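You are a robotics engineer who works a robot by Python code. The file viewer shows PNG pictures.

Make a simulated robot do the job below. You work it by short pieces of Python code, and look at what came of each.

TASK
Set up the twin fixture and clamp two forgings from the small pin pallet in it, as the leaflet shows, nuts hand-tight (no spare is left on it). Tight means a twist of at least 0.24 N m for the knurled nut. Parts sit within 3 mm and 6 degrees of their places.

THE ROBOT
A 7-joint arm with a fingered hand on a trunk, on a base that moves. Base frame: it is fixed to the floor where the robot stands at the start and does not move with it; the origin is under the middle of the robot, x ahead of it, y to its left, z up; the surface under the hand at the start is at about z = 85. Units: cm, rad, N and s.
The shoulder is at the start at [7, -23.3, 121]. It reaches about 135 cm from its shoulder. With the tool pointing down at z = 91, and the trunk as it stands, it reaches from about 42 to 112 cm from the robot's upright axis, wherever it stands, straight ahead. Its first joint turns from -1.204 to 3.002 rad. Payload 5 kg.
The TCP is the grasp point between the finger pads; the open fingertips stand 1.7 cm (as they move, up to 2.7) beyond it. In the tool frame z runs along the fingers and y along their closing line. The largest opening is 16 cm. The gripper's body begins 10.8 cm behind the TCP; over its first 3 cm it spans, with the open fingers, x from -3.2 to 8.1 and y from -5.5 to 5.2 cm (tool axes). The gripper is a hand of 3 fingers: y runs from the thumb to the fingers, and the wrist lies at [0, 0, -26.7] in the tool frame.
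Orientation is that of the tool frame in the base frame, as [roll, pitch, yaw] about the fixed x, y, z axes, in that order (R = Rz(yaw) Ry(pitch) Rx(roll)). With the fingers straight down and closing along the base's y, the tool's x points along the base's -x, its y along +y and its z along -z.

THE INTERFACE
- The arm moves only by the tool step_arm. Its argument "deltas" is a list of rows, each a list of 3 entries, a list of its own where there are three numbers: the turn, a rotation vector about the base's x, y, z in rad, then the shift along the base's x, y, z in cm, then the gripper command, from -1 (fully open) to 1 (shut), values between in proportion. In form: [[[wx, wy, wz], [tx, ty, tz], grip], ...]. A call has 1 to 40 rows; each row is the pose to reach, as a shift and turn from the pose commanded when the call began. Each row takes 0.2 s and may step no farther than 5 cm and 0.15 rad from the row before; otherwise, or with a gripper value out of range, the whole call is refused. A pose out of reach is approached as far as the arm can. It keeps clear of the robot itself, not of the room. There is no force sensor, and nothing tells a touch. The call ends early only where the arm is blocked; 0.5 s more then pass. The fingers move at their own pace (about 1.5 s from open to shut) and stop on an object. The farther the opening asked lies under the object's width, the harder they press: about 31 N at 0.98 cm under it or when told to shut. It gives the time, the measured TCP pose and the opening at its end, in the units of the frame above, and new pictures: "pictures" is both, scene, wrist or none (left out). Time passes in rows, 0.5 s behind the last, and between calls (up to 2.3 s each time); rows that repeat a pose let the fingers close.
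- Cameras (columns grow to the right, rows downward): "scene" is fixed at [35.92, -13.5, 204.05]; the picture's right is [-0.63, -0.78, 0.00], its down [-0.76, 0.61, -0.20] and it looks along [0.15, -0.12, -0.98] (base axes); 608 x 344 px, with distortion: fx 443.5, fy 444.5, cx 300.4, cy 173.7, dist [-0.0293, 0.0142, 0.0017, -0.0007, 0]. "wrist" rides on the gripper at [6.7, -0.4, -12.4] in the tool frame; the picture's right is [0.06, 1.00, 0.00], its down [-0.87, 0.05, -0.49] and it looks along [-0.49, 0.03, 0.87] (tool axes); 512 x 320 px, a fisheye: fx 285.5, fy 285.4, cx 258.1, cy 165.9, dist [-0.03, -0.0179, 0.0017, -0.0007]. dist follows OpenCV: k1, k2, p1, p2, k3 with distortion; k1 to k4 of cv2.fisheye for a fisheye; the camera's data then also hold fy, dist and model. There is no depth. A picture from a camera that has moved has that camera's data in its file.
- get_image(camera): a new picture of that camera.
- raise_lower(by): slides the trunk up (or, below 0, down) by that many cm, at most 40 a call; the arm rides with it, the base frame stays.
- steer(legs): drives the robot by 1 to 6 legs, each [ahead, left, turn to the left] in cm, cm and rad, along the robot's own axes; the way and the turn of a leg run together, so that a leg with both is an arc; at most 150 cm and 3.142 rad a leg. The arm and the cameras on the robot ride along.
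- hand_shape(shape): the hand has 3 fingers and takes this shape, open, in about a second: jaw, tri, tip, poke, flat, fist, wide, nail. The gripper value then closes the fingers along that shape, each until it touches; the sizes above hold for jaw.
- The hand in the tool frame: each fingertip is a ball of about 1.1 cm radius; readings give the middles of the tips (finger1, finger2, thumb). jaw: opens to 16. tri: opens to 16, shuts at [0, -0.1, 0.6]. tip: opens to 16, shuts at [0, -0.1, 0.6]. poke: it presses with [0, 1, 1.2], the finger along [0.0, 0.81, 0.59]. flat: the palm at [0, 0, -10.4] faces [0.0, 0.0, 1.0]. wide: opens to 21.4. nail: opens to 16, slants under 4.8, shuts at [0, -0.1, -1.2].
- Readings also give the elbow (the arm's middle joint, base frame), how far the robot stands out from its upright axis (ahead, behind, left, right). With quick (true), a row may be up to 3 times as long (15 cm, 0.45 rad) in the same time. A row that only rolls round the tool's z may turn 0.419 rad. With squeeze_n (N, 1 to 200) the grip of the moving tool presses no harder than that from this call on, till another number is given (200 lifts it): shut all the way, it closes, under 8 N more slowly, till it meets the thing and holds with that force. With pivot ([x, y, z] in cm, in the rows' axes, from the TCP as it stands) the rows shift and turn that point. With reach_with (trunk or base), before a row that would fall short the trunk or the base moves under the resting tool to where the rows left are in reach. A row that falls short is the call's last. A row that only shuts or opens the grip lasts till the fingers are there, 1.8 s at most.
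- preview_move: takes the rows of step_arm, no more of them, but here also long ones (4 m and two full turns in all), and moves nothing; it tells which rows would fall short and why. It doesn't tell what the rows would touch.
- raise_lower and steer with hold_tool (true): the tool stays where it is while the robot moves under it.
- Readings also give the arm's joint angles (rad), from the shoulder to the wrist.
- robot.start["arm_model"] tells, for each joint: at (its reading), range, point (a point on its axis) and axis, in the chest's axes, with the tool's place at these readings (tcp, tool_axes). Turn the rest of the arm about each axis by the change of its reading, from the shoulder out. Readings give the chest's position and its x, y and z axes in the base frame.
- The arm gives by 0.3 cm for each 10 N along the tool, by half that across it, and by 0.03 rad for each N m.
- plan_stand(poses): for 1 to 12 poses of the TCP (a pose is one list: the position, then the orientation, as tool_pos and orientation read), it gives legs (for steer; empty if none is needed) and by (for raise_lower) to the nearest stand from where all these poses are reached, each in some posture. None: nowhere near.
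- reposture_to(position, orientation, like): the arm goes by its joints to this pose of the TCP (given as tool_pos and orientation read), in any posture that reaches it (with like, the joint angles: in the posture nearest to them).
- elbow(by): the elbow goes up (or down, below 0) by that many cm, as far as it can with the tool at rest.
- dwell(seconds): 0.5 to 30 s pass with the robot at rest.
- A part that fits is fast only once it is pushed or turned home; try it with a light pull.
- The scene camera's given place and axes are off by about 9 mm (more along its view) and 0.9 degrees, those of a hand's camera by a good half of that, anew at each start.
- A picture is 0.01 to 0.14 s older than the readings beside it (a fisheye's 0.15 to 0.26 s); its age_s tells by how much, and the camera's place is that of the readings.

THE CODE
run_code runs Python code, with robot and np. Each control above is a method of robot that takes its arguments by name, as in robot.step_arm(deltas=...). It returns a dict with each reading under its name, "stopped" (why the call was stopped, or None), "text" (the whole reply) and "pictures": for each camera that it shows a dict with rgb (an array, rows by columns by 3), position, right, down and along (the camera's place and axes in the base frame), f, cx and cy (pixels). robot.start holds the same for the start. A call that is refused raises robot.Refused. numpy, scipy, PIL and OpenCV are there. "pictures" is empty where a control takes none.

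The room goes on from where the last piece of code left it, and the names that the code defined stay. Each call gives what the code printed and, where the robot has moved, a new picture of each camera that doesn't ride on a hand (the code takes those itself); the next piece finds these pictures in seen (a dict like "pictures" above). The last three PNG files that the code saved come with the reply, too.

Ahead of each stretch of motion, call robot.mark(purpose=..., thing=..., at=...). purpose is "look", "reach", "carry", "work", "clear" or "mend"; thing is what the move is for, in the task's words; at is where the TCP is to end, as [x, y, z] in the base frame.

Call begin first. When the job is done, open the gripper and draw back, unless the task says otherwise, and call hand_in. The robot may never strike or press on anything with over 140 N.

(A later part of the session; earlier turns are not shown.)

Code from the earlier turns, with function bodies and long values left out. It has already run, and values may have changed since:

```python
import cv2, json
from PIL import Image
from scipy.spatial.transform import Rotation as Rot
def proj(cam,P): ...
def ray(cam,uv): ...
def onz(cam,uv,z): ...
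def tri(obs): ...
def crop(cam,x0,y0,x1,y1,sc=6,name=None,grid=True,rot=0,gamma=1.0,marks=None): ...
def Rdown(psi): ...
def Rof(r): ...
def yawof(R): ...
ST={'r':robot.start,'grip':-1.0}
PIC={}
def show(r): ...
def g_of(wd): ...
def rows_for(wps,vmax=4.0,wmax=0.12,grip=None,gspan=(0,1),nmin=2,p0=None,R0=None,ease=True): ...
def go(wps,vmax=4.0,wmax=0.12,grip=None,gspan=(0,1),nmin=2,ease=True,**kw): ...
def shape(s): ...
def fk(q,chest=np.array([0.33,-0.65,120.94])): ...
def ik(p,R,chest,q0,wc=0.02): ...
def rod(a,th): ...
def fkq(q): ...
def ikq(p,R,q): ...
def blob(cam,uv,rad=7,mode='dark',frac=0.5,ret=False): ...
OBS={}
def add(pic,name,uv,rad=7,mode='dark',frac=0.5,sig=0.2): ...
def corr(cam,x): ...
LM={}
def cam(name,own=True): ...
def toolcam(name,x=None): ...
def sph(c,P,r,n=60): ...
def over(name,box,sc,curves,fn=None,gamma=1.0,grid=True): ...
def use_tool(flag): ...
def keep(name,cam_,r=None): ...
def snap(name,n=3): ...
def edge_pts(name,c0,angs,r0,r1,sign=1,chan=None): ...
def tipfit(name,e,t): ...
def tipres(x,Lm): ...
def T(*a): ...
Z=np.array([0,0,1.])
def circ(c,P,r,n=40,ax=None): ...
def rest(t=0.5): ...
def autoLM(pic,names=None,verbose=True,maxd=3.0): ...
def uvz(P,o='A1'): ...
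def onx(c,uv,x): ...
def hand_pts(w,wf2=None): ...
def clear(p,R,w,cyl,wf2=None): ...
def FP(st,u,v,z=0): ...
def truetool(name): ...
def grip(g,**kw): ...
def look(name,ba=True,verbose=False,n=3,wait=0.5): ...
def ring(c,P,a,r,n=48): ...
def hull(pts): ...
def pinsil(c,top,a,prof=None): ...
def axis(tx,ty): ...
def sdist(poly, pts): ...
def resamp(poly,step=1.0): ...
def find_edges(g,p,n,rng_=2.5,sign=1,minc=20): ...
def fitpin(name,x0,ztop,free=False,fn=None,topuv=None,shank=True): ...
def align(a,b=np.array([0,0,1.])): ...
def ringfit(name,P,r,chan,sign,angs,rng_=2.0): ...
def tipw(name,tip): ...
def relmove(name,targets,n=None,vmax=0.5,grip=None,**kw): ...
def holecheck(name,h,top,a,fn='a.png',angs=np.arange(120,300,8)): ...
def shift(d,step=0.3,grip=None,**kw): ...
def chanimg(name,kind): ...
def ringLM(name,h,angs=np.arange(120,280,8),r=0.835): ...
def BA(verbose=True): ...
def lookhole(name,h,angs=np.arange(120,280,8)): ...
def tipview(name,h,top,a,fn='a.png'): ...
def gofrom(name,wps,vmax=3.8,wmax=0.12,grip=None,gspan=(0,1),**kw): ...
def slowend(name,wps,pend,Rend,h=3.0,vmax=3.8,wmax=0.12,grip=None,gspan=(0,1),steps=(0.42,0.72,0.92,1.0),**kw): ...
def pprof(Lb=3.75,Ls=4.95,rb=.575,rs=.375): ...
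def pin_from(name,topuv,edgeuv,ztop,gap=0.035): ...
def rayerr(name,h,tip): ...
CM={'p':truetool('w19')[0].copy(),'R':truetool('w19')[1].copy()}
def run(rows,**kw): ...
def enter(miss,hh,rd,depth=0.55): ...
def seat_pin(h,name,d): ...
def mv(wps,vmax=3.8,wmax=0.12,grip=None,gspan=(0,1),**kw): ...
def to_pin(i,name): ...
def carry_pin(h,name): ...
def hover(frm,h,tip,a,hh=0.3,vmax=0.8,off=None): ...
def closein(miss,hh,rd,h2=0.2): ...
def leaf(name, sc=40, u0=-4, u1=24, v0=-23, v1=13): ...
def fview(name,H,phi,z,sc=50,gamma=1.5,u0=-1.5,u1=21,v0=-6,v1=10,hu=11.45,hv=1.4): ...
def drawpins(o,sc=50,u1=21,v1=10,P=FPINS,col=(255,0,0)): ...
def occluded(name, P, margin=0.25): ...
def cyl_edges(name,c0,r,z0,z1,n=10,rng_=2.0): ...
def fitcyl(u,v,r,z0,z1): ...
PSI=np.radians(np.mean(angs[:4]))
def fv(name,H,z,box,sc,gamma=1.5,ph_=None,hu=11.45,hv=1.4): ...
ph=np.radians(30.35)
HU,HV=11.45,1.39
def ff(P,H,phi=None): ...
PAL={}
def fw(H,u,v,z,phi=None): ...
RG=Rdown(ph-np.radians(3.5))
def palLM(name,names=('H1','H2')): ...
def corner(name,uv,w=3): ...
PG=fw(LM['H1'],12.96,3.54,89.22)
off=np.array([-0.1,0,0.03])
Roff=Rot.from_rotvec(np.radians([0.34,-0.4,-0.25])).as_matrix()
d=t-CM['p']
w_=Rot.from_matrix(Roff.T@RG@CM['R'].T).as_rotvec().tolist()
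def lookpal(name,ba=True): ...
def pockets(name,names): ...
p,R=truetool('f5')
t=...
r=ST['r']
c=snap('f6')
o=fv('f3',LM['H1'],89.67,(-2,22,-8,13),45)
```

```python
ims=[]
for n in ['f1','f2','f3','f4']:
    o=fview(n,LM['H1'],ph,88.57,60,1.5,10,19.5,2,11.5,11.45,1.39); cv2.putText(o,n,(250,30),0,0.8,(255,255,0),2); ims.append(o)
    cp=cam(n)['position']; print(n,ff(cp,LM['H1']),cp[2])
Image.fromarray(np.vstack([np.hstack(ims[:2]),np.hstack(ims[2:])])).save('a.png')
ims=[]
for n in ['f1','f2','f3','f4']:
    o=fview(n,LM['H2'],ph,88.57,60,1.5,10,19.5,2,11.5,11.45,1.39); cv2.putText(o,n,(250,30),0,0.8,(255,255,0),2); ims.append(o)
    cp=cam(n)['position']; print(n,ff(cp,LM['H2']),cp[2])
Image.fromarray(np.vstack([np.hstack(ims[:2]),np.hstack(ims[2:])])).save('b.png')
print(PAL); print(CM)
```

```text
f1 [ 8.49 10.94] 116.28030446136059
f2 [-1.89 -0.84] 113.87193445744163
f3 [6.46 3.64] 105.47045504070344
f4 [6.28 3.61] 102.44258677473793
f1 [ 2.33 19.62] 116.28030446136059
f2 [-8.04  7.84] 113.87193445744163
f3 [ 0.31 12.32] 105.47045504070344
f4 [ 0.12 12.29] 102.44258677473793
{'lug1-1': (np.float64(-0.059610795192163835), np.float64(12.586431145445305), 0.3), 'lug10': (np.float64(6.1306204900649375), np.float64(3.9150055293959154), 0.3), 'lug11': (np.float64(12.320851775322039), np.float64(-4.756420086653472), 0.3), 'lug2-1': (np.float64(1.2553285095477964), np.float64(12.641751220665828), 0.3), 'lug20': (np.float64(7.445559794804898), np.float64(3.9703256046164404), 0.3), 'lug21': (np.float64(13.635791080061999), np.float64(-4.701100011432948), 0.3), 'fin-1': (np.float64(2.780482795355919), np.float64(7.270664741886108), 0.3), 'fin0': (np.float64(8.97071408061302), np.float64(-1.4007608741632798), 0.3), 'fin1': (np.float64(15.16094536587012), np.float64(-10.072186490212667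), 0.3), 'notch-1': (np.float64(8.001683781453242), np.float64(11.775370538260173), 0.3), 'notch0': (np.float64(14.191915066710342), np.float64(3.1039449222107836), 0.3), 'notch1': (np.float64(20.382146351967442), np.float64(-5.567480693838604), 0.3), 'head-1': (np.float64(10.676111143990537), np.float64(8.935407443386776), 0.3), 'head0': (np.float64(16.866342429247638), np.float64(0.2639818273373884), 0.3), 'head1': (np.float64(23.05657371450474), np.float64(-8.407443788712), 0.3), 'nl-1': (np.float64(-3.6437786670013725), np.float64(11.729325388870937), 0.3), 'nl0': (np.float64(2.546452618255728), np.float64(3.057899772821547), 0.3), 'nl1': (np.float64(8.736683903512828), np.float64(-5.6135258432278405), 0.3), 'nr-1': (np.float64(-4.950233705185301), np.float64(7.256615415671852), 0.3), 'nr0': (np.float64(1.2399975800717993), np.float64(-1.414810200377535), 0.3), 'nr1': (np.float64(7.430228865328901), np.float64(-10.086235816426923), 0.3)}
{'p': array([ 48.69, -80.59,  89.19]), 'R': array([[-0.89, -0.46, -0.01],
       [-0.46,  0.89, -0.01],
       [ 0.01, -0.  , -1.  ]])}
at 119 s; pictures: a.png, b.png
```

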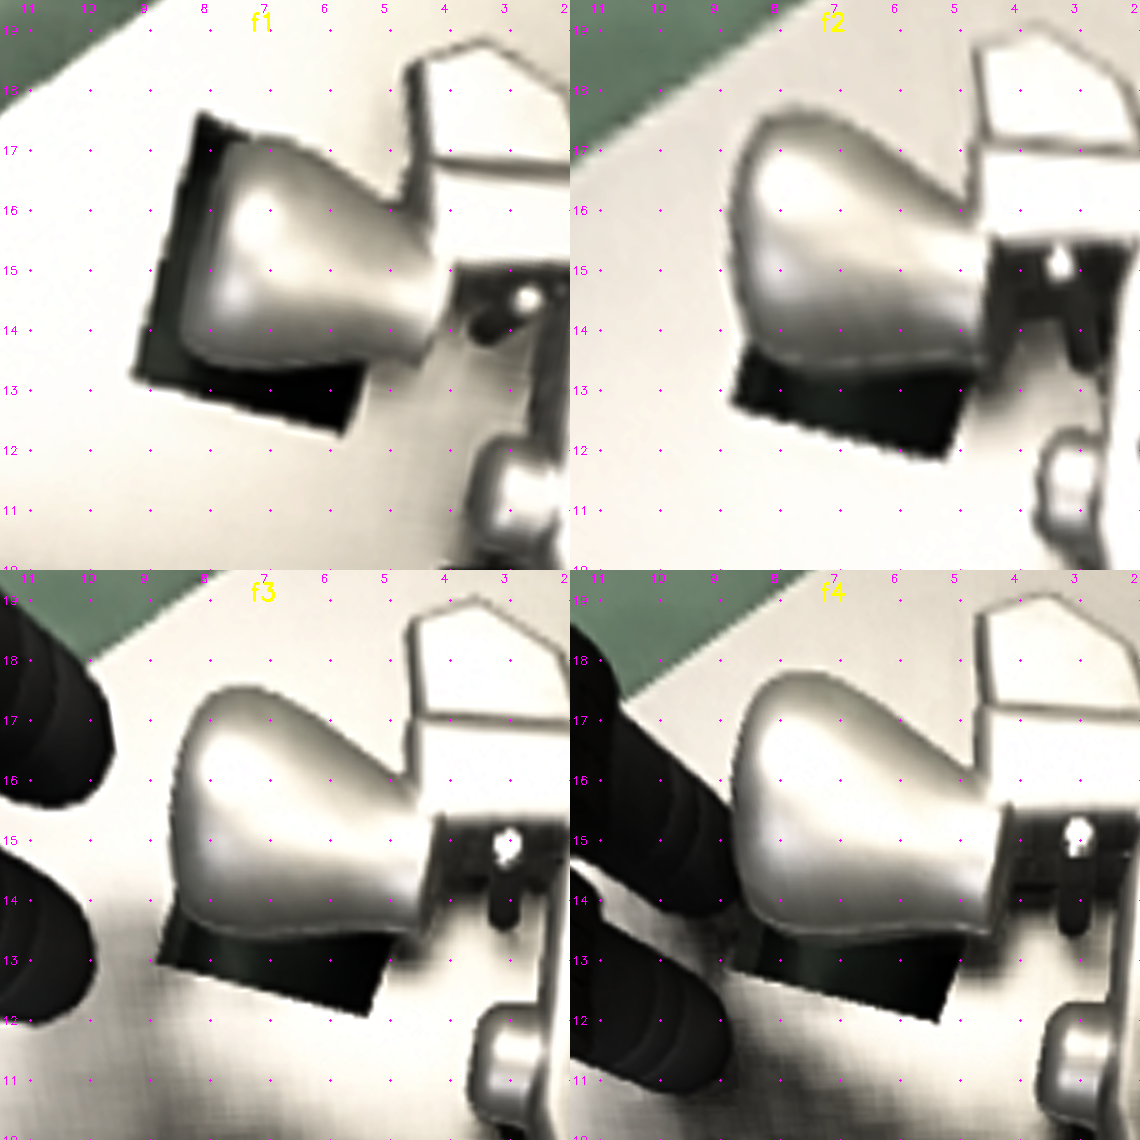

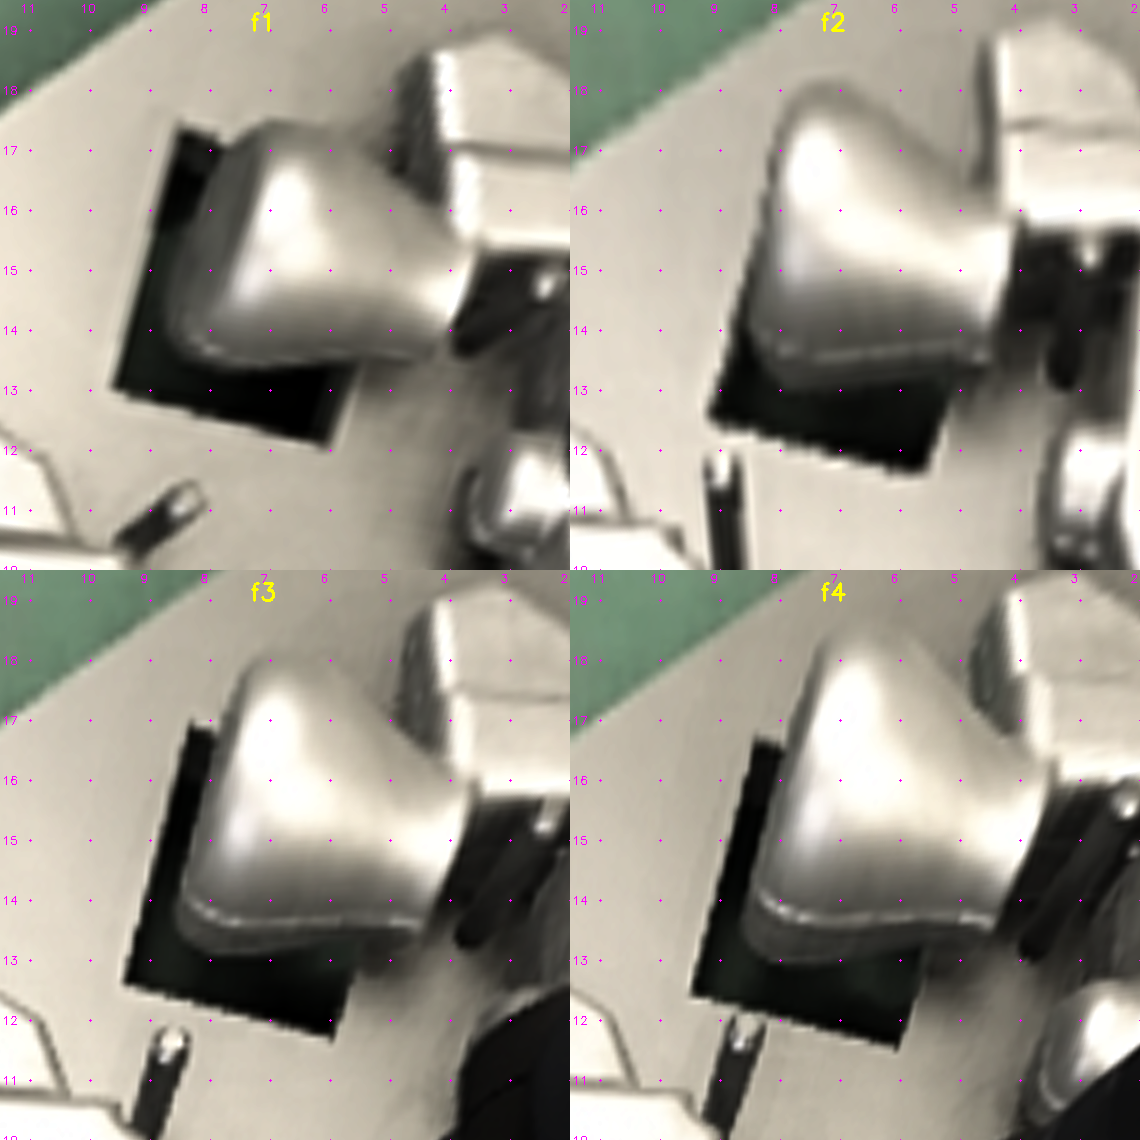

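```python
H=LM['H1']
ims=[fview(n,HH,ph,87.46,60,1.5,10,19.5,2,11.5,11.45,1.39) for n,HH in (('f1',H),('f1',LM['H2']))]
Image.fromarray(np.hstack(ims)).save('a.png')
p5,R5=truetool('f6'); print(p5,ff(p5,H),np.degrees(yawof(R5)-ph))
print('f4 tips',PIC['f4']['tips'])
G4=dict(u=14.14,v=3.47,yaw=np.radians(-13.0))
CYLP={k:(fw(H,a,b,0),r_,89.95) for k,(a,b,r_) in PAL.items() if not k.endswith('-1')}
for w in (9.8,10.4,10.6,10.8):
    pg=fw(H,G4['u'],G4['v'],89.22); Rg=Rdown(ph+G4['yaw'])
    print(w,clear(pg,Rg,w,CYLP),clear(p5,R5,w,CYLP),[ff(pg+Rg@np.array(t),H).round(2).tolist() for t in ([1.5,1.03+w/2,.6],[-1.5,1.03+w/2,.6],[0,-1.14-w/2,.5])])
```

```text
[ 48.49 -80.56  89.2 ] [12.87  3.6 ] -3.7886238187187176
f4 tips [[ 1.52  6.31  0.62]
 [-1.5   6.31  0.64]
 [-0.03 -6.51  0.56]]
9.8 (0.68, 'lug11') (0.61, 'lug11') [[14.01, 9.59], [16.94, 8.91], [12.78, -2.42]]
10.4 (0.43, 'lug11') (0.36, 'lug11') [[14.08, 9.88], [17.0, 9.2], [12.71, -2.71]]
10.6 (0.35, 'lug11') (0.28, 'lug11') [[14.1, 9.98], [17.03, 9.3], [12.69, -2.8]]
10.8 (0.26, 'lug11') (0.19, 'lug11') [[14.12, 10.07], [17.05, 9.4], [12.67, -2.9]]
at 119 s; pictures: a.png
```

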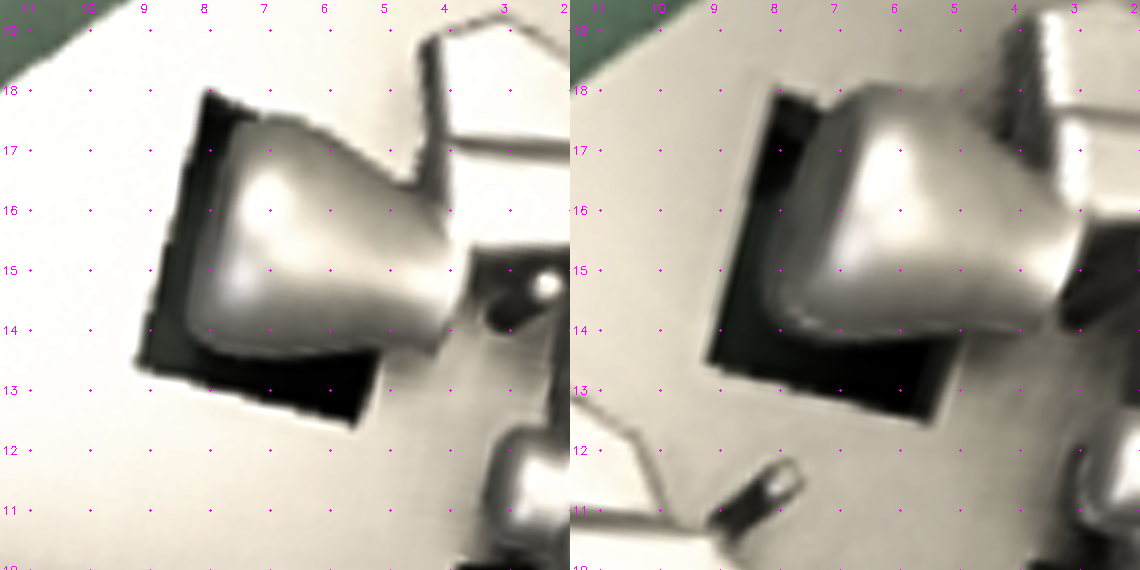

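```python
G4=dict(u=14.2,v=3.45,yaw=np.radians(-14.0))
pg=fw(H,G4['u'],G4['v'],89.2); Rg=Rdown(ph+G4['yaw'])
robot.mark(purpose='mend',thing='forging 1',at=pg.tolist())
go=g_of(10.65)
rows=[[[0,0,0],[0,0,0],go]]
rv=Rot.from_matrix(Rg@R5.T).as_rotvec(); d=pg-p5
for s in (0.3,0.65,0.9,1.0,1.0): rows.append([(rv*s).tolist(),(d*s).tolist(),go])
rows.append([rv.tolist(),d.tolist(),1.0])
r=run(rows,squeeze_n=200)
r=rest(0.6)
c=snap('f7'); p,R=truetool('f7'); print(p,ff(p,H),np.degrees(yawof(R)-ph),c['tips'])
print([ff(p+R@t,H).round(2).tolist() for t in c['tips']])
Image.fromarray(cv2.resize(c['rgb'],None,fx=2.5,fy=2.5,interpolation=cv2.INTER_CUBIC)).save('a.png')
```

```text
t 122.7 pos [49.77, -80.02, 89.28] yaw 16.71 tilt [0. 0.] w 9.01 stop None 
  tips [[1.51, 5.72, 0.63], [-1.51, 5.74, 0.75], [-0.06, -5.62, 0.46]] q [0.265, 2.004, -1.093, 1.189, -0.942, 0.668, -0.49]
  read-cmd [-0.14  0.02  0.09] [ 0.6  -0.35 -0.18]
t 123.3 pos [49.77, -80.02, 89.28] yaw 16.71 tilt [0. 0.] w 9.01 stop None 
  tips [[1.51, 5.72, 0.63], [-1.51, 5.74, 0.75], [-0.06, -5.62, 0.46]] q [0.265, 2.004, -1.094, 1.189, -0.942, 0.668, -0.49]
[ 49.77 -80.02  89.28] [14.25  3.42] -13.64278910759415 [[ 1.51  5.72  0.63]
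 [-1.51  5.74  0.75]
 [-0.06 -5.62  0.46]]
[[14.13, 9.33], [17.07, 8.64], [12.98, -2.06]]
at 123 s; pictures: scene, a.png
```

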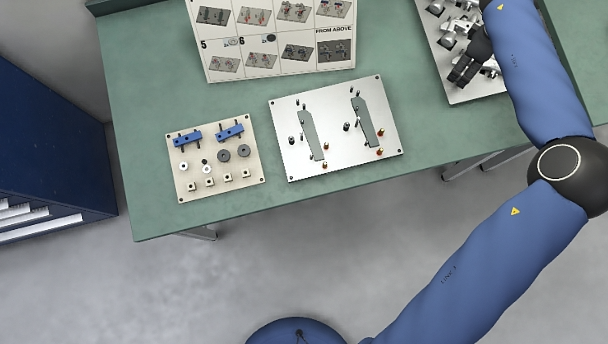

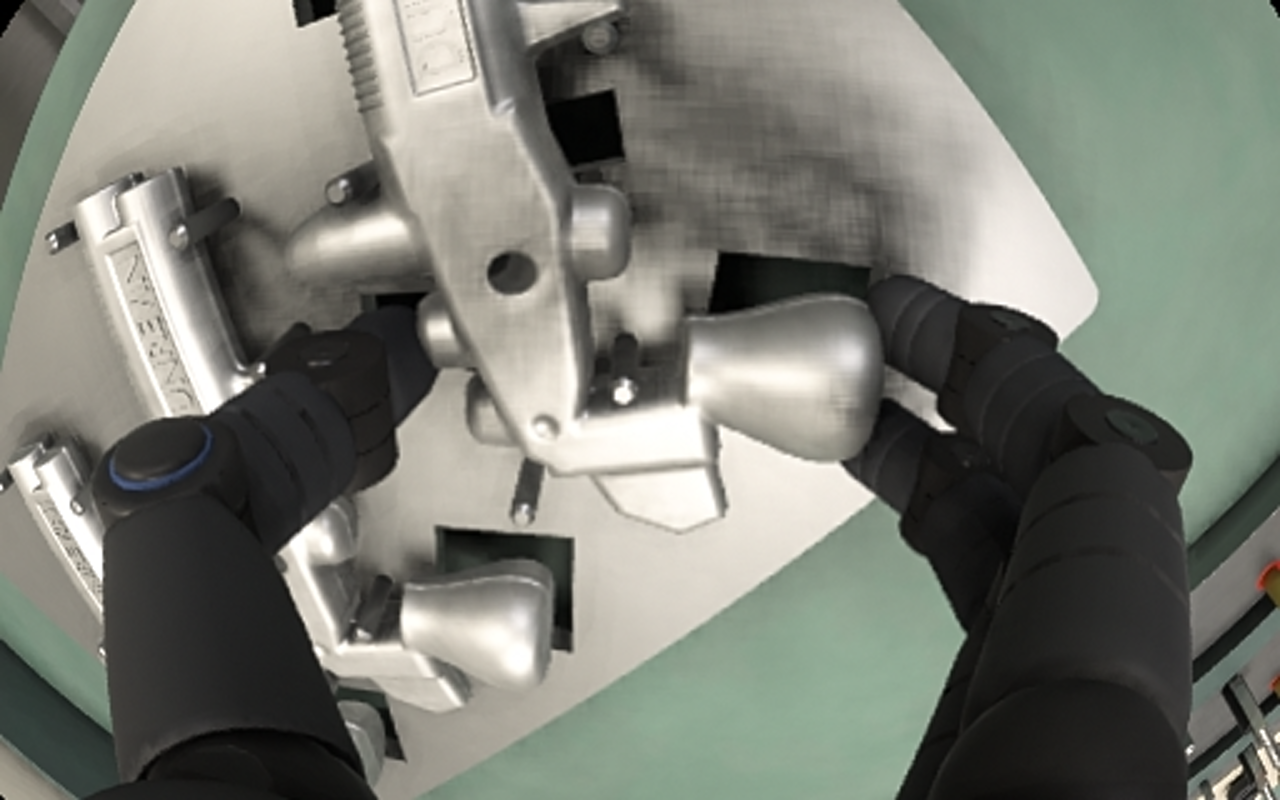

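```python
ims=[]
for n in ['f4','f7']:
    o=fview(n,LM['H1'],ph,89.67,55,1.3,4.5,20,-4.5,10.5,11.45,1.39); cv2.putText(o,n,(250,30),0,0.8,(255,255,0),2); ims.append(o)
Image.fromarray(np.hstack(ims)).save('a.png')
crop(PIC['f7'],110,20,370,230,5,'b.png',gamma=0.8)
crop(PIC['f4'],110,20,370,240,5,'c.png',gamma=0.8)
```

```text
at 123 s; pictures: a.png, b.png, c.png
```

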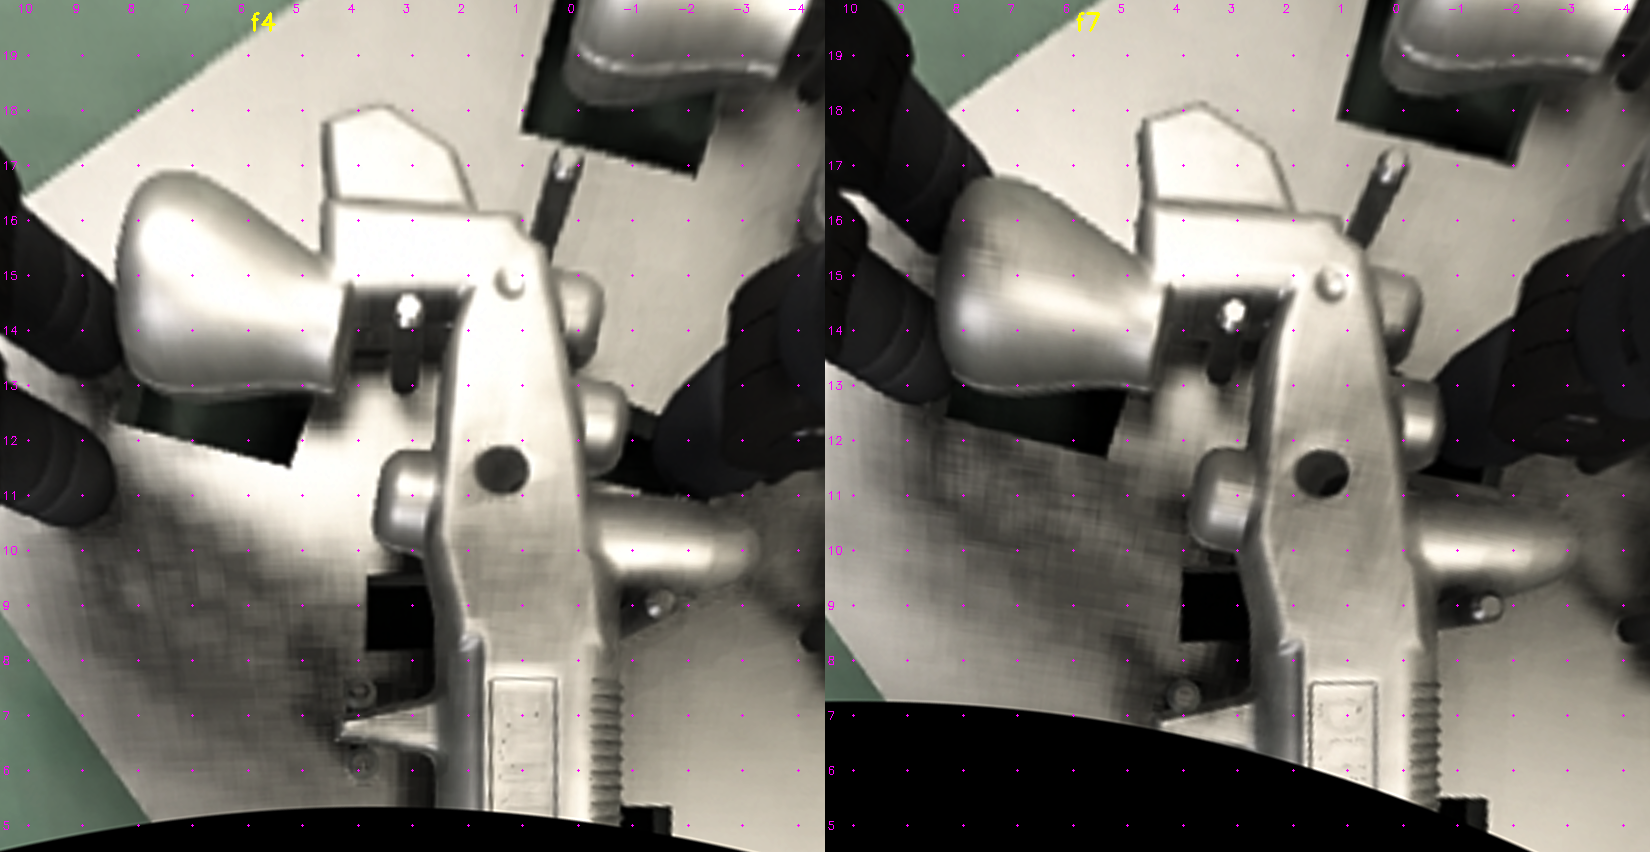

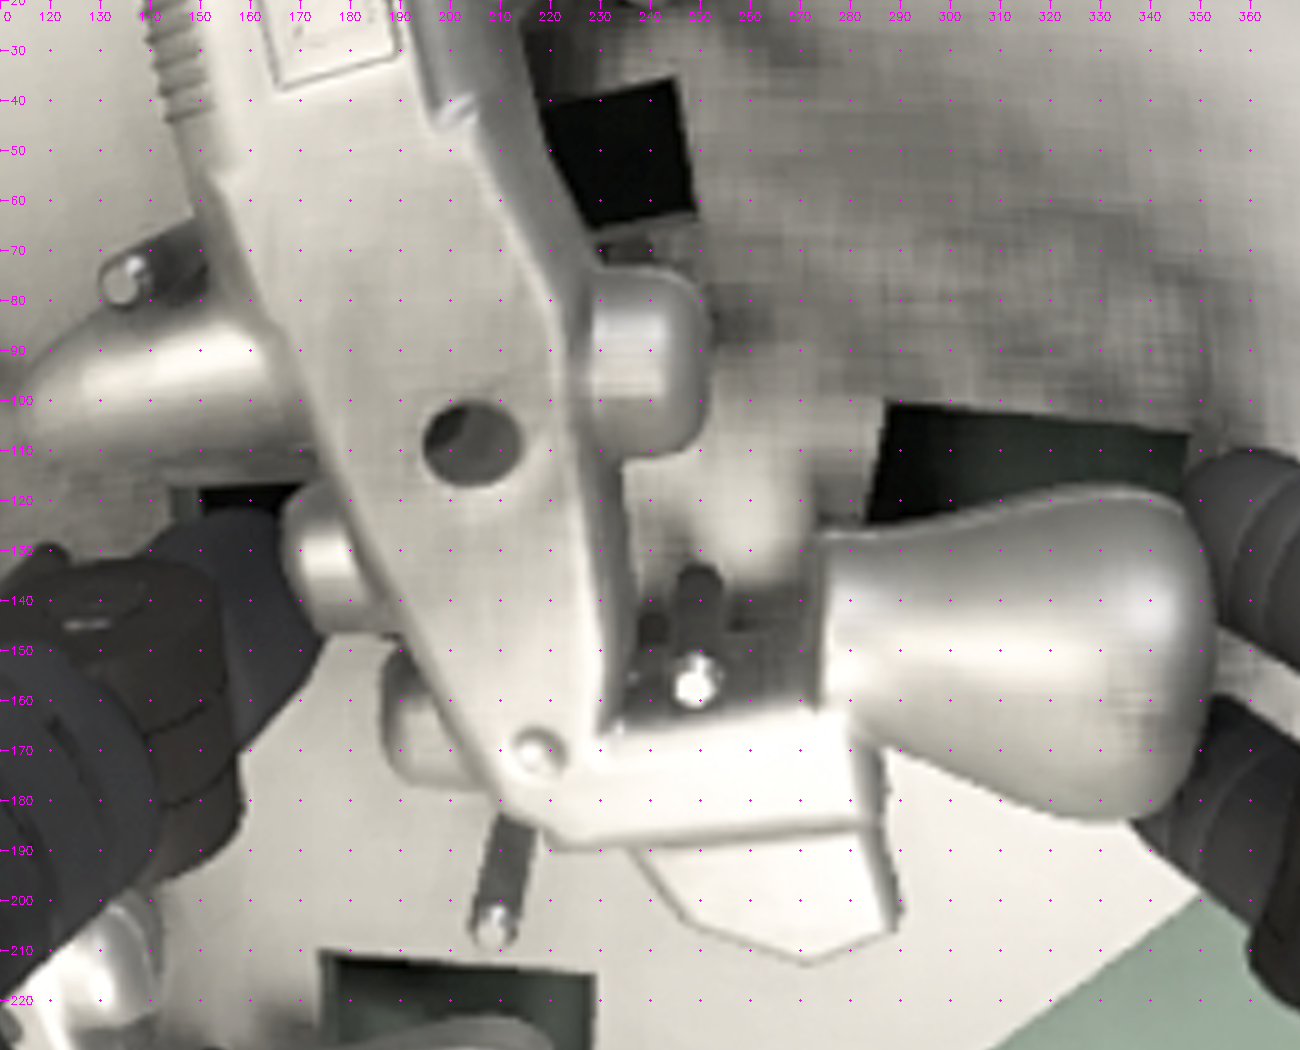

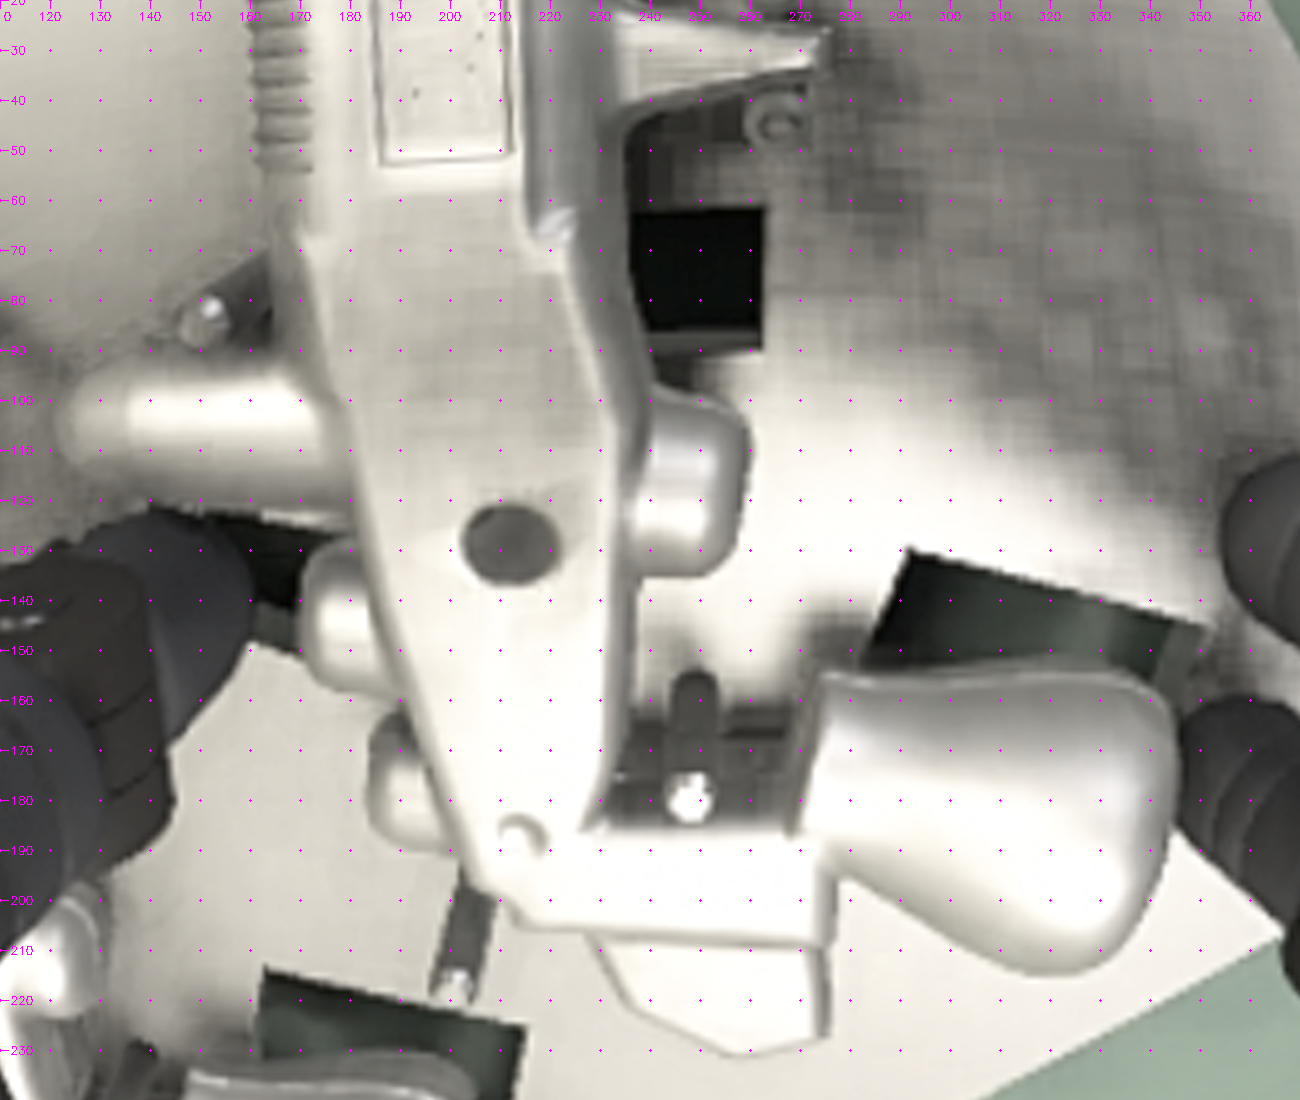

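```python
robot.mark(purpose='carry',thing='forging 1',at=(np.array(ST['r']['tool_pos'])+[0,0,1.2]).tolist())
r=shift([0,0,1.2],0.4)
r=rest(0.5)
c=snap('f8'); p,R=truetool('f8'); print(p,ff(p,H),np.degrees(yawof(R)-ph),c['tips'])
Image.fromarray(cv2.resize(c['rgb'],None,fx=2.5,fy=2.5,interpolation=cv2.INTER_CUBIC)).save('a.png')
crop(PIC['f8'],110,20,370,230,5,'b.png',gamma=0.8)
```

```text
t 124.1 pos [49.93, -80.1, 90.14] yaw 16.65 tilt [0. 0.] w 9.01 stop None 
  tips [[1.51, 5.72, 0.63], [-1.48, 5.72, 0.59], [-0.06, -5.62, 0.46]] q [0.265, 2.016, -1.087, 1.19, -0.948, 0.672, -0.489]
  read-cmd [ 0.02 -0.06 -0.25] [ 0.52 -0.5  -0.24]
t 124.6 pos [49.95, -80.11, 90.16] yaw 16.65 tilt [0. 0.] w 9.01 stop None 
  tips [[1.51, 5.72, 0.63], [-1.48, 5.72, 0.59], [-0.06, -5.62, 0.46]] q [0.265, 2.016, -1.087, 1.19, -0.948, 0.672, -0.489]
[ 49.95 -80.11  90.16] [14.36  3.25] -13.700403217649043 [[ 1.51  5.72  0.63]
 [-1.48  5.72  0.59]
 [-0.06 -5.62  0.46]]
at 125 s; pictures: scene, a.png, b.png
```

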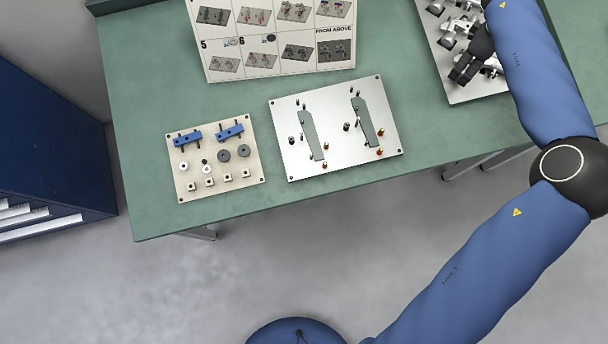

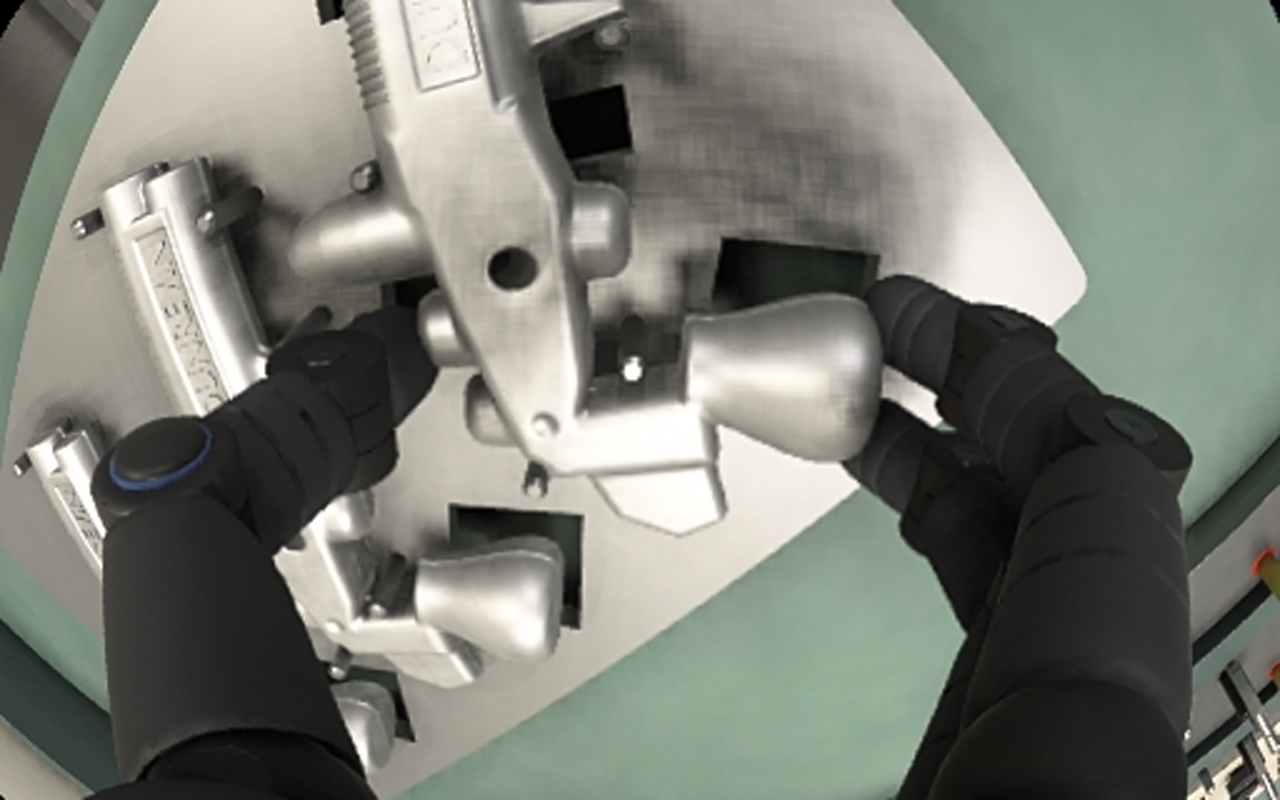

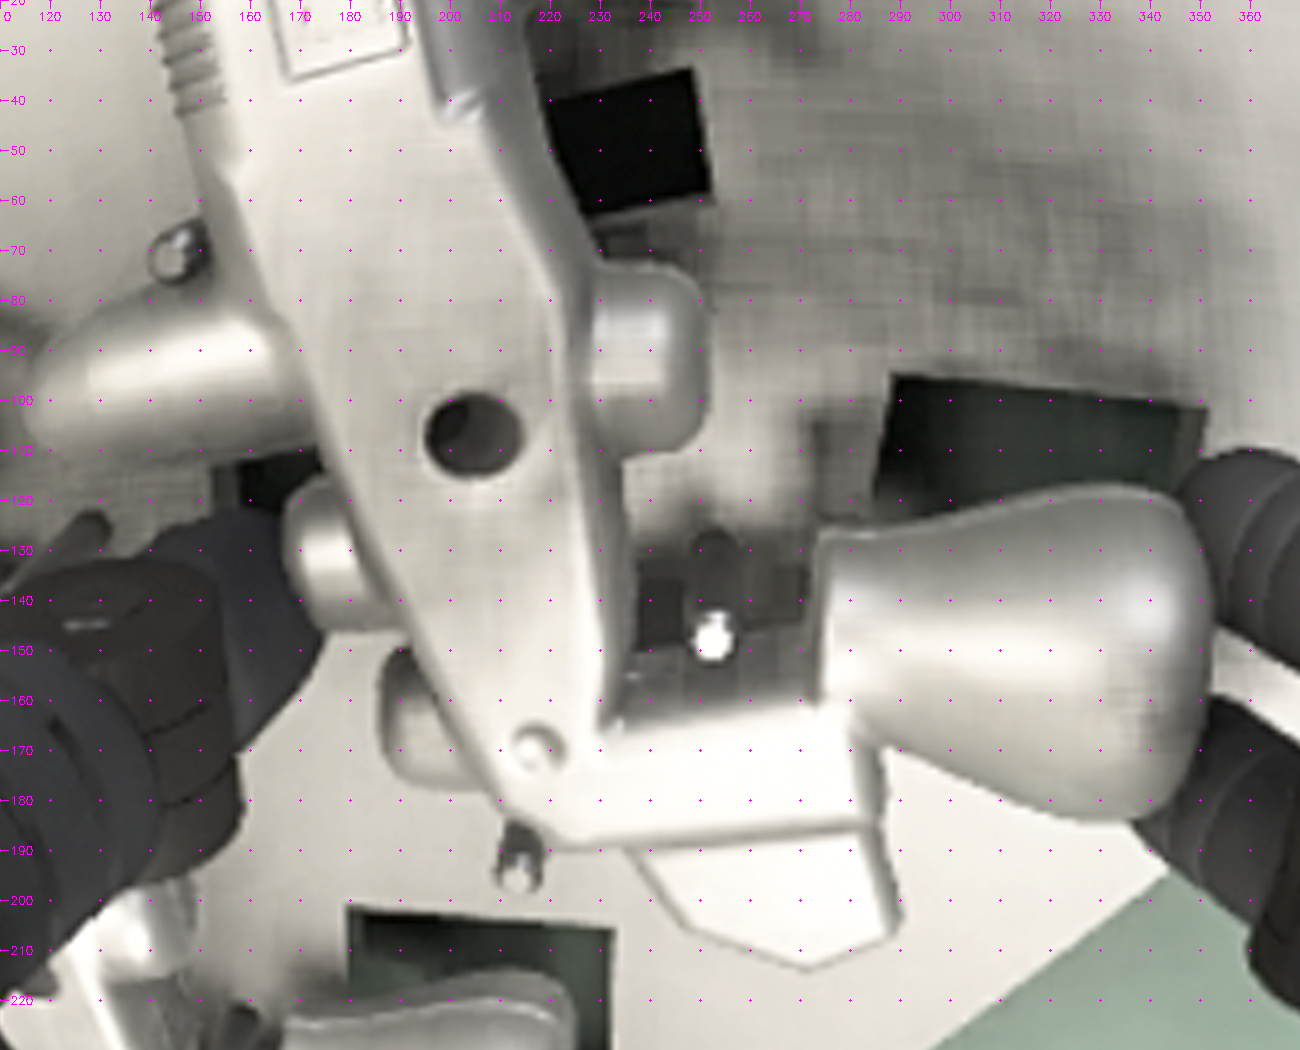

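```python
from scipy.optimize import least_squares
from scipy import ndimage as ndi
def gmag(name):
    g=cv2.cvtColor(PIC[name]['rgb'],cv2.COLOR_RGB2GRAY).astype(np.float32); g=np.sqrt(g+8)
    g=cv2.GaussianBlur(g,(0,0),0.6); return g
# edge model from f7: polylines in pixels with height below the top
EDG={'pl_end':([(166.5,38.0),(188,31.6)],0.0),'pl_l':([(161.8,16),(165,37)],0.0),'pl_r':([(186,10),(189.2,29.5)],0.0),
 'blk':([(238,189.2),(281,185.3)],0.0),'notch':([(238,165.7),(272,161.8)],0.0),
 'fin1':([(250,205.8),(269,212.3)],-0.62),'fin2':([(274,212.3),(286,207.3)],-0.62),'fin3':([(238,193),(246,203)],-0.62),'fin4':([(283,188),(286.6,203)],-0.62),
 'rside':([(176,112),(198,161)],-0.05),'lside':([(225.5,112),(230.3,160)],-0.05)}
c7=cam('f7'); TP=[];TN=[];TK=[]
def toF(P): return np.array([np.r_[ff(q,H),q[2]-89.67] for q in P])
for k,(pl,dz) in EDG.items():
    Q=toF(onz(c7,np.array(pl,float),89.67+dz)); L=np.linalg.norm(Q[1]-Q[0]); n=max(2,int(L/0.2)); t=(Q[1]-Q[0])/L
    for s in np.linspace(0,1,n): TP.append(Q[0]+s*(Q[1]-Q[0])); TN.append([-t[1],t[0],0]); TK.append(k)
hc=toF(onz(c7,np.array([[204.5,108.7]]),89.67))[0]; dc=toF(onz(c7,np.array([[217.5,170.5]]),89.67))[0]
print('hole in f7',hc,'dimple',dc)
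for a in np.linspace(0,2*np.pi,20,endpoint=False):
    n=np.array([np.cos(a),np.sin(a),0]); TP.append(hc+0.47*n); TN.append(n); TK.append('hole')
for a in np.linspace(0,2*np.pi,8,endpoint=False):
    n=np.array([np.cos(a),np.sin(a),0]); TP.append(dc+0.29*n); TN.append(n); TK.append('dimple')
TP=np.array(TP);TN=np.array(TN);TK=np.array(TK)
TP0=TP-np.r_[hc[:2]-[HU,HV],0]     # forging frame, z=0 on the top face
def Fpose(Hh,phi):  # origin, R
    Rz=Rot.from_euler('z',phi).as_matrix(); return np.array(Hh)-Rz@np.array([HU,HV,0]),Rz
o7,Rf7=Fpose(fw(H,hc[0],hc[1],89.67),ph)
def prof(name,o,R,ss):
    g=gmag(name); c=cam(name); T=np.cross([0,0,1],TN); out=0
    for dt in (-0.06,0,0.06):
        P=(TP0[:,None,:]+ss[None,:,None]*TN[:,None,:]+dt*T[:,None,:]).reshape(-1,3)@R.T+o; uv=proj(c,P)
        out=out+ndi.map_coordinates(g,[uv[:,1],uv[:,0]],order=3,mode='nearest').reshape(len(TP0),-1)
    uv=proj(c,TP0@R.T+o); ok=(uv[:,0]>4)&(uv[:,0]<507)&(uv[:,1]>4)&(uv[:,1]<315)
    return np.gradient(out/3,axis=1),ok
DS=0.01; S0=np.arange(-14,15)*DS
TPROF,_=prof('f7',o7,Rf7,S0)
def ftrack(name,o,R,rng=(0.25,0.12,0.08),verbose=True,prior=0.02,fixz=None):
    c=cam(name); C=np.array([13.5,3,-1.1])
    for rg in rng:
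        m=int(rg/DS); ss=np.arange(-14-m,15+m)*DS; Pn,ok=prof(name,o,R,ss)
        W=np.lib.stride_tricks.sliding_window_view(Pn,len(S0),axis=1)
        sc=(W*TPROF[:,None,:]).sum(-1); nc=sc/(np.linalg.norm(W,axis=-1)*np.linalg.norm(TPROF,axis=-1)[:,None]+1e-9)
        j=np.argmax(np.sign(sc)*np.sqrt(abs(sc))*abs(nc)**3,1); q=nc[np.arange(len(j)),j]; ok&=(q>0.7)&(j>0)&(j<2*m)
        P=(TP0+((j-m)*DS)[:,None]*TN)@R.T+o; uv=proj(c,P); T=np.cross([0,0,1],TN)@R.T; t=proj(c,P+0.05*T)-uv; t/=np.linalg.norm(t,axis=1)[:,None]; nn=np.c_[-t[:,1],t[:,0]]
        def pose(x):
            dR=Rot.from_rotvec(x[3:]).as_matrix(); cw=o+R@C; return cw+x[:3]+dR@(o-cw),dR@R
        def res(x):
            o2,R2=pose(x); return np.r_[(((proj(c,TP0@R2.T+o2)-uv)*nn).sum(1))[ok],prior*x[:3],prior*10*x[3:]]
        s=least_squares(res,np.zeros(6),loss='soft_l1',f_scale=0.25); o,R=pose(s.x)
    if verbose: print(name,'n',ok.sum(),'/',len(ok),'rms %.2f'%np.sqrt(np.mean(s.fun[:-6]**2)),'hole',o+R@[HU,HV,0],'roll,pitch,yaw',np.degrees(Rot.from_matrix(R).as_euler('xyz')))
    return o,R
def inhand(name,o,R):
    p,Rt=truetool(name); return Rt.T@(o-p),Rt.T@R
def outhand(name,ih):
    p,Rt=truetool(name); return p+Rt@ih[0],Rt@ih[1]
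IH7=inhand('f7',o7,Rf7)
ftrack('f7',o7,Rf7); ftrack('f4',o7,Rf7); ftrack('f3',o7,Rf7); ftrack('f6',o7,Rf7)
o8,R8=ftrack('f8',*outhand('f8',IH7)); IH=inhand('f8',o8,R8)
print(np.degrees(Rot.from_matrix(IH[1]@IH7[1].T).as_rotvec()), [ (o8+R8@q).round(2) for q in ([0.7,1,-2.2],[17,2,-2.2])])
```

```text
hole in f7 [11.39  1.49  0.  ] dimple [14.82  1.29  0.  ]
f7 n 107 / 107 rms 0.04 hole [ 48.28 -83.13  89.66] roll,pitch,yaw [-0.13 -0.12 30.39]
f4 n 107 / 107 rms 0.34 hole [ 48.39 -83.17  89.61] roll,pitch,yaw [-0.5  -0.44 30.55]
f3 n 107 / 107 rms 0.31 hole [ 48.4  -83.17  89.6 ] roll,pitch,yaw [-0.37 -0.07 30.45]
f6 n 107 / 107 rms 0.33 hole [ 48.35 -83.14  89.58] roll,pitch,yaw [-0.72 -0.44 30.45]
f8 n 106 / 107 rms 0.17 hole [ 48.41 -83.24  90.44] roll,pitch,yaw [-0.63 -2.38 30.24]
[-0.07 -2.34  0.07] [array([ 39.41, -88.96,  87.8 ]), array([ 52.98, -79.89,  88.47])]
at 125 s; pictures: none, as the robot has not moved
```

```python
cs=cam('s0')
for uv in [(356,69),(211,83)]: print('leaflet foot',uvz(onz(cs,np.array([uv],float),85.05)[0]))
print('now',uvz(np.array(ST['r']['tool_pos'])))
def tool_for(st,ih,dz=0.0,du=0,dv=0,dyaw=0,pitch=0,roll=0):
    Rf=Rot.from_euler('xyz',[roll,pitch,PSI+dyaw]).as_matrix()
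    hole=FP(st,HU+du,HV+dv,90.26+dz); o=hole-Rf@np.array([HU,HV,0])
    Rt=Rf@ih[1].T; return o-Rt@ih[0],Rt
pA,RA=tool_for('A',IH); print(pA,uvz(pA),np.degrees(yawof(RA)))
p0=CM['p'].copy(); R0=CM['R'].copy()
# level the forging while lifting
Rl=Rot.from_rotvec(np.radians(2.0)*np.array([-np.sin(ph),np.cos(ph),0])).as_matrix()@R0
def Rmid(Ra,Rb,s): return Rot.from_rotvec(s*Rot.from_matrix(Rb@Ra.T).as_rotvec()).as_matrix()@Ra
pe=pA+7.6*Z
wps=[(p0+[0,0,2.0],Rmid(R0,Rl,.6)),(p0+[0,0,4.5],Rl),(FP('A',15.5,-38,99.0),Rmid(Rl,RA,.2)),(FP('A',13.5,-15,100.0),Rmid(Rl,RA,.75)),(FP('A',14.1,1.5,99.3),RA),(pe,RA)]
rows=rows_for(wps,2.6,0.07,None,(0,1),p0=p0,R0=R0); print(len(rows)); print(np.array([r_[1] for r_ in rows]).round(1)[:8])
print(robot.preview_move(deltas=rows)['text'])
```

```text
leaflet foot [ 25.39 -16.15  85.05]
leaflet foot [31.58 24.84 85.05]
now [ 17.97 -45.39  90.16]
[ 66.59 -34.19  89.88] [14.34  3.32 89.88] -37.75557919957602
24
[[ 0.   0.   0.9]
 [ 0.   0.   3. ]
 [ 0.   0.4  5.5]
 [ 0.2  2.4  7. ]
 [ 0.4  4.7  7.9]
 [ 0.7  7.2  8.5]
 [ 1.2  9.7  8.8]
 [ 1.8 12.1  9. ]]
every row is in reach
fingertips at the last pose, as now bent (base frame): [[68.9, -28.8, 96.8], [71.2, -30.7, 96.8], [63.1, -38.6, 97.0]]
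at 125 s; pictures: scene
```

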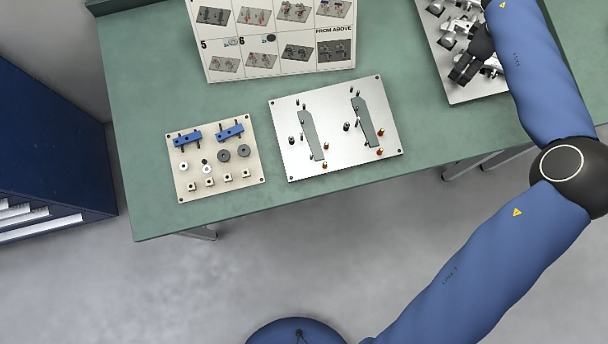

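```python
def cat_rows(first,wps,vmax,wmax,grip=None,gspan=(0,1),ease=True):
    """first: list of (pos,R) single rows; then a smooth path on from the last of them. All relative to CM."""
    p0,R0=CM['p'],CM['R']; g=ST['grip']
    rows=[[Rot.from_matrix(R@R0.T).as_rotvec().tolist(),(np.array(p)-p0).tolist(),float(g)] for p,R in first]
    p1,R1=first[-1]
    for rv,d,gg in rows_for(wps,vmax,wmax,grip,gspan,p0=np.array(p1),R0=R1):
        rows.append([Rot.from_matrix(Rot.from_rotvec(rv).as_matrix()@R1@R0.T).as_rotvec().tolist(),(np.array(p1)+d-p0).tolist(),gg])
    return rows
first=[(p0+[0,0,h],Rmid(R0,Rl,s)) for h,s in ((0.5,.3),(1.2,.6),(2.0,.9),(2.9,1))]
rows=cat_rows(first,wps[1:],2.6,0.07); print(len(rows))
robot.mark(purpose='carry',thing='forging 1',at=pA.tolist())
r=run(rows)
c=look('g1',ba=False)
o,R=ftrack('g1',*outhand('g1',IH)); IHg=inhand('g1',o,R)
print('change in hand',np.degrees(Rot.from_matrix(IHg[1]@IH[1].T).as_rotvec()),uvz(o+R@[HU,HV,0]))
Image.fromarray(cv2.resize(c['rgb'],None,fx=2.5,fy=2.5,interpolation=cv2.INTER_CUBIC)).save('a.png')
```

```text
27
t 130.4 pos [66.5, -34.27, 97.5] yaw -38.02 tilt [-0.03  0.02] w 0.0 stop None 
  tips [[1.48, 0.42, 0.46], [-1.52, 0.38, 0.48], [-0.04, -0.27, 0.1]] q [0.009, 2.072, -0.264, 1.887, -1.185, 0.424, 1.244]
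  read-cmd [-0.09 -0.08  0.02] [-0.18 -0.15 -0.26]
g1 LMs ['FfR', 'FnR', 'KfR', 'A2'] tool [ 66.5  -34.27  97.49] read [ 66.5  -34.27  97.49] yaw -38.02 tilt [-1.52  1.31] tips [[1.48, 0.42, 0.46], [-1.52, 0.38, 0.48], [-0.04, -0.27, 0.1]]
g1 n 26 / 107 rms 0.73 hole [ 62.89 -34.38  98.96] roll,pitch,yaw [ -0.86   6.46 -28.9 ]
change in hand [2.02 6.39 4.48] [11.04  1.63 98.96]
at 131 s; pictures: scene, a.png
```

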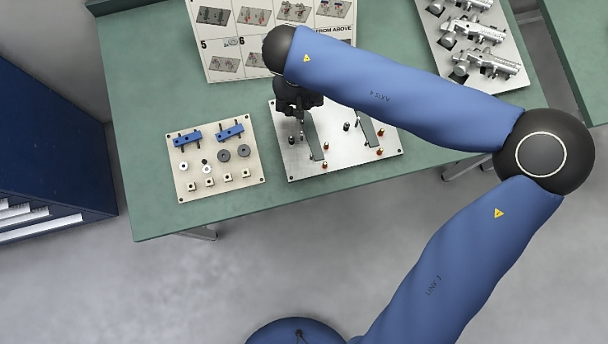

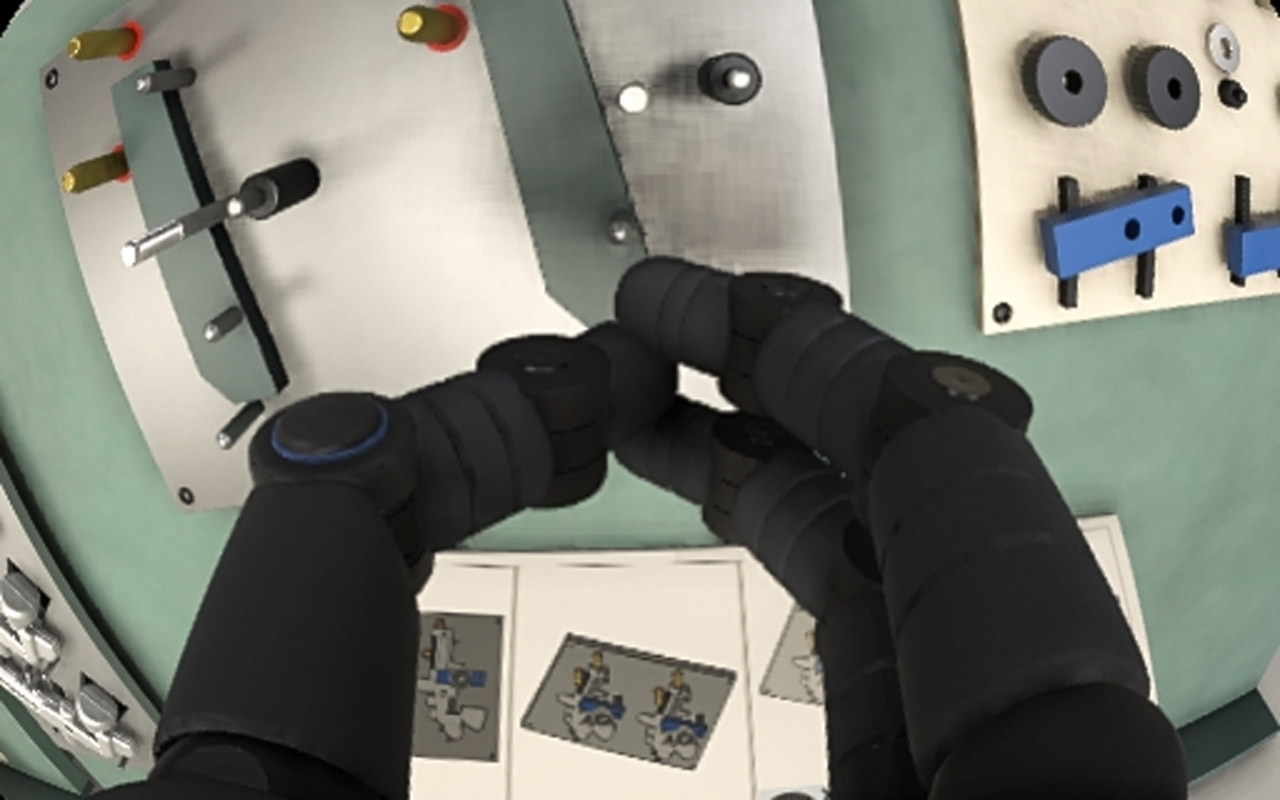

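```python
cs_=[robot.get_image(camera='scene')['pictures']['scene'] for _ in range(4)]
c=dict(cs_[-1]); c['rgb']=np.round(np.mean([k['rgb'].astype(float) for k in cs_],0)).astype(np.uint8); keep('s6',c)
a=crop(PIC['s0'],410,0,550,110,6); b=crop(PIC['s6'],410,0,550,110,6)
Image.fromarray(np.hstack([a,b])).save('a.png')
crop(PIC['g1'],0,200,110,320,7,'b.png')
```

```text
at 131 s; pictures: a.png, b.png
```

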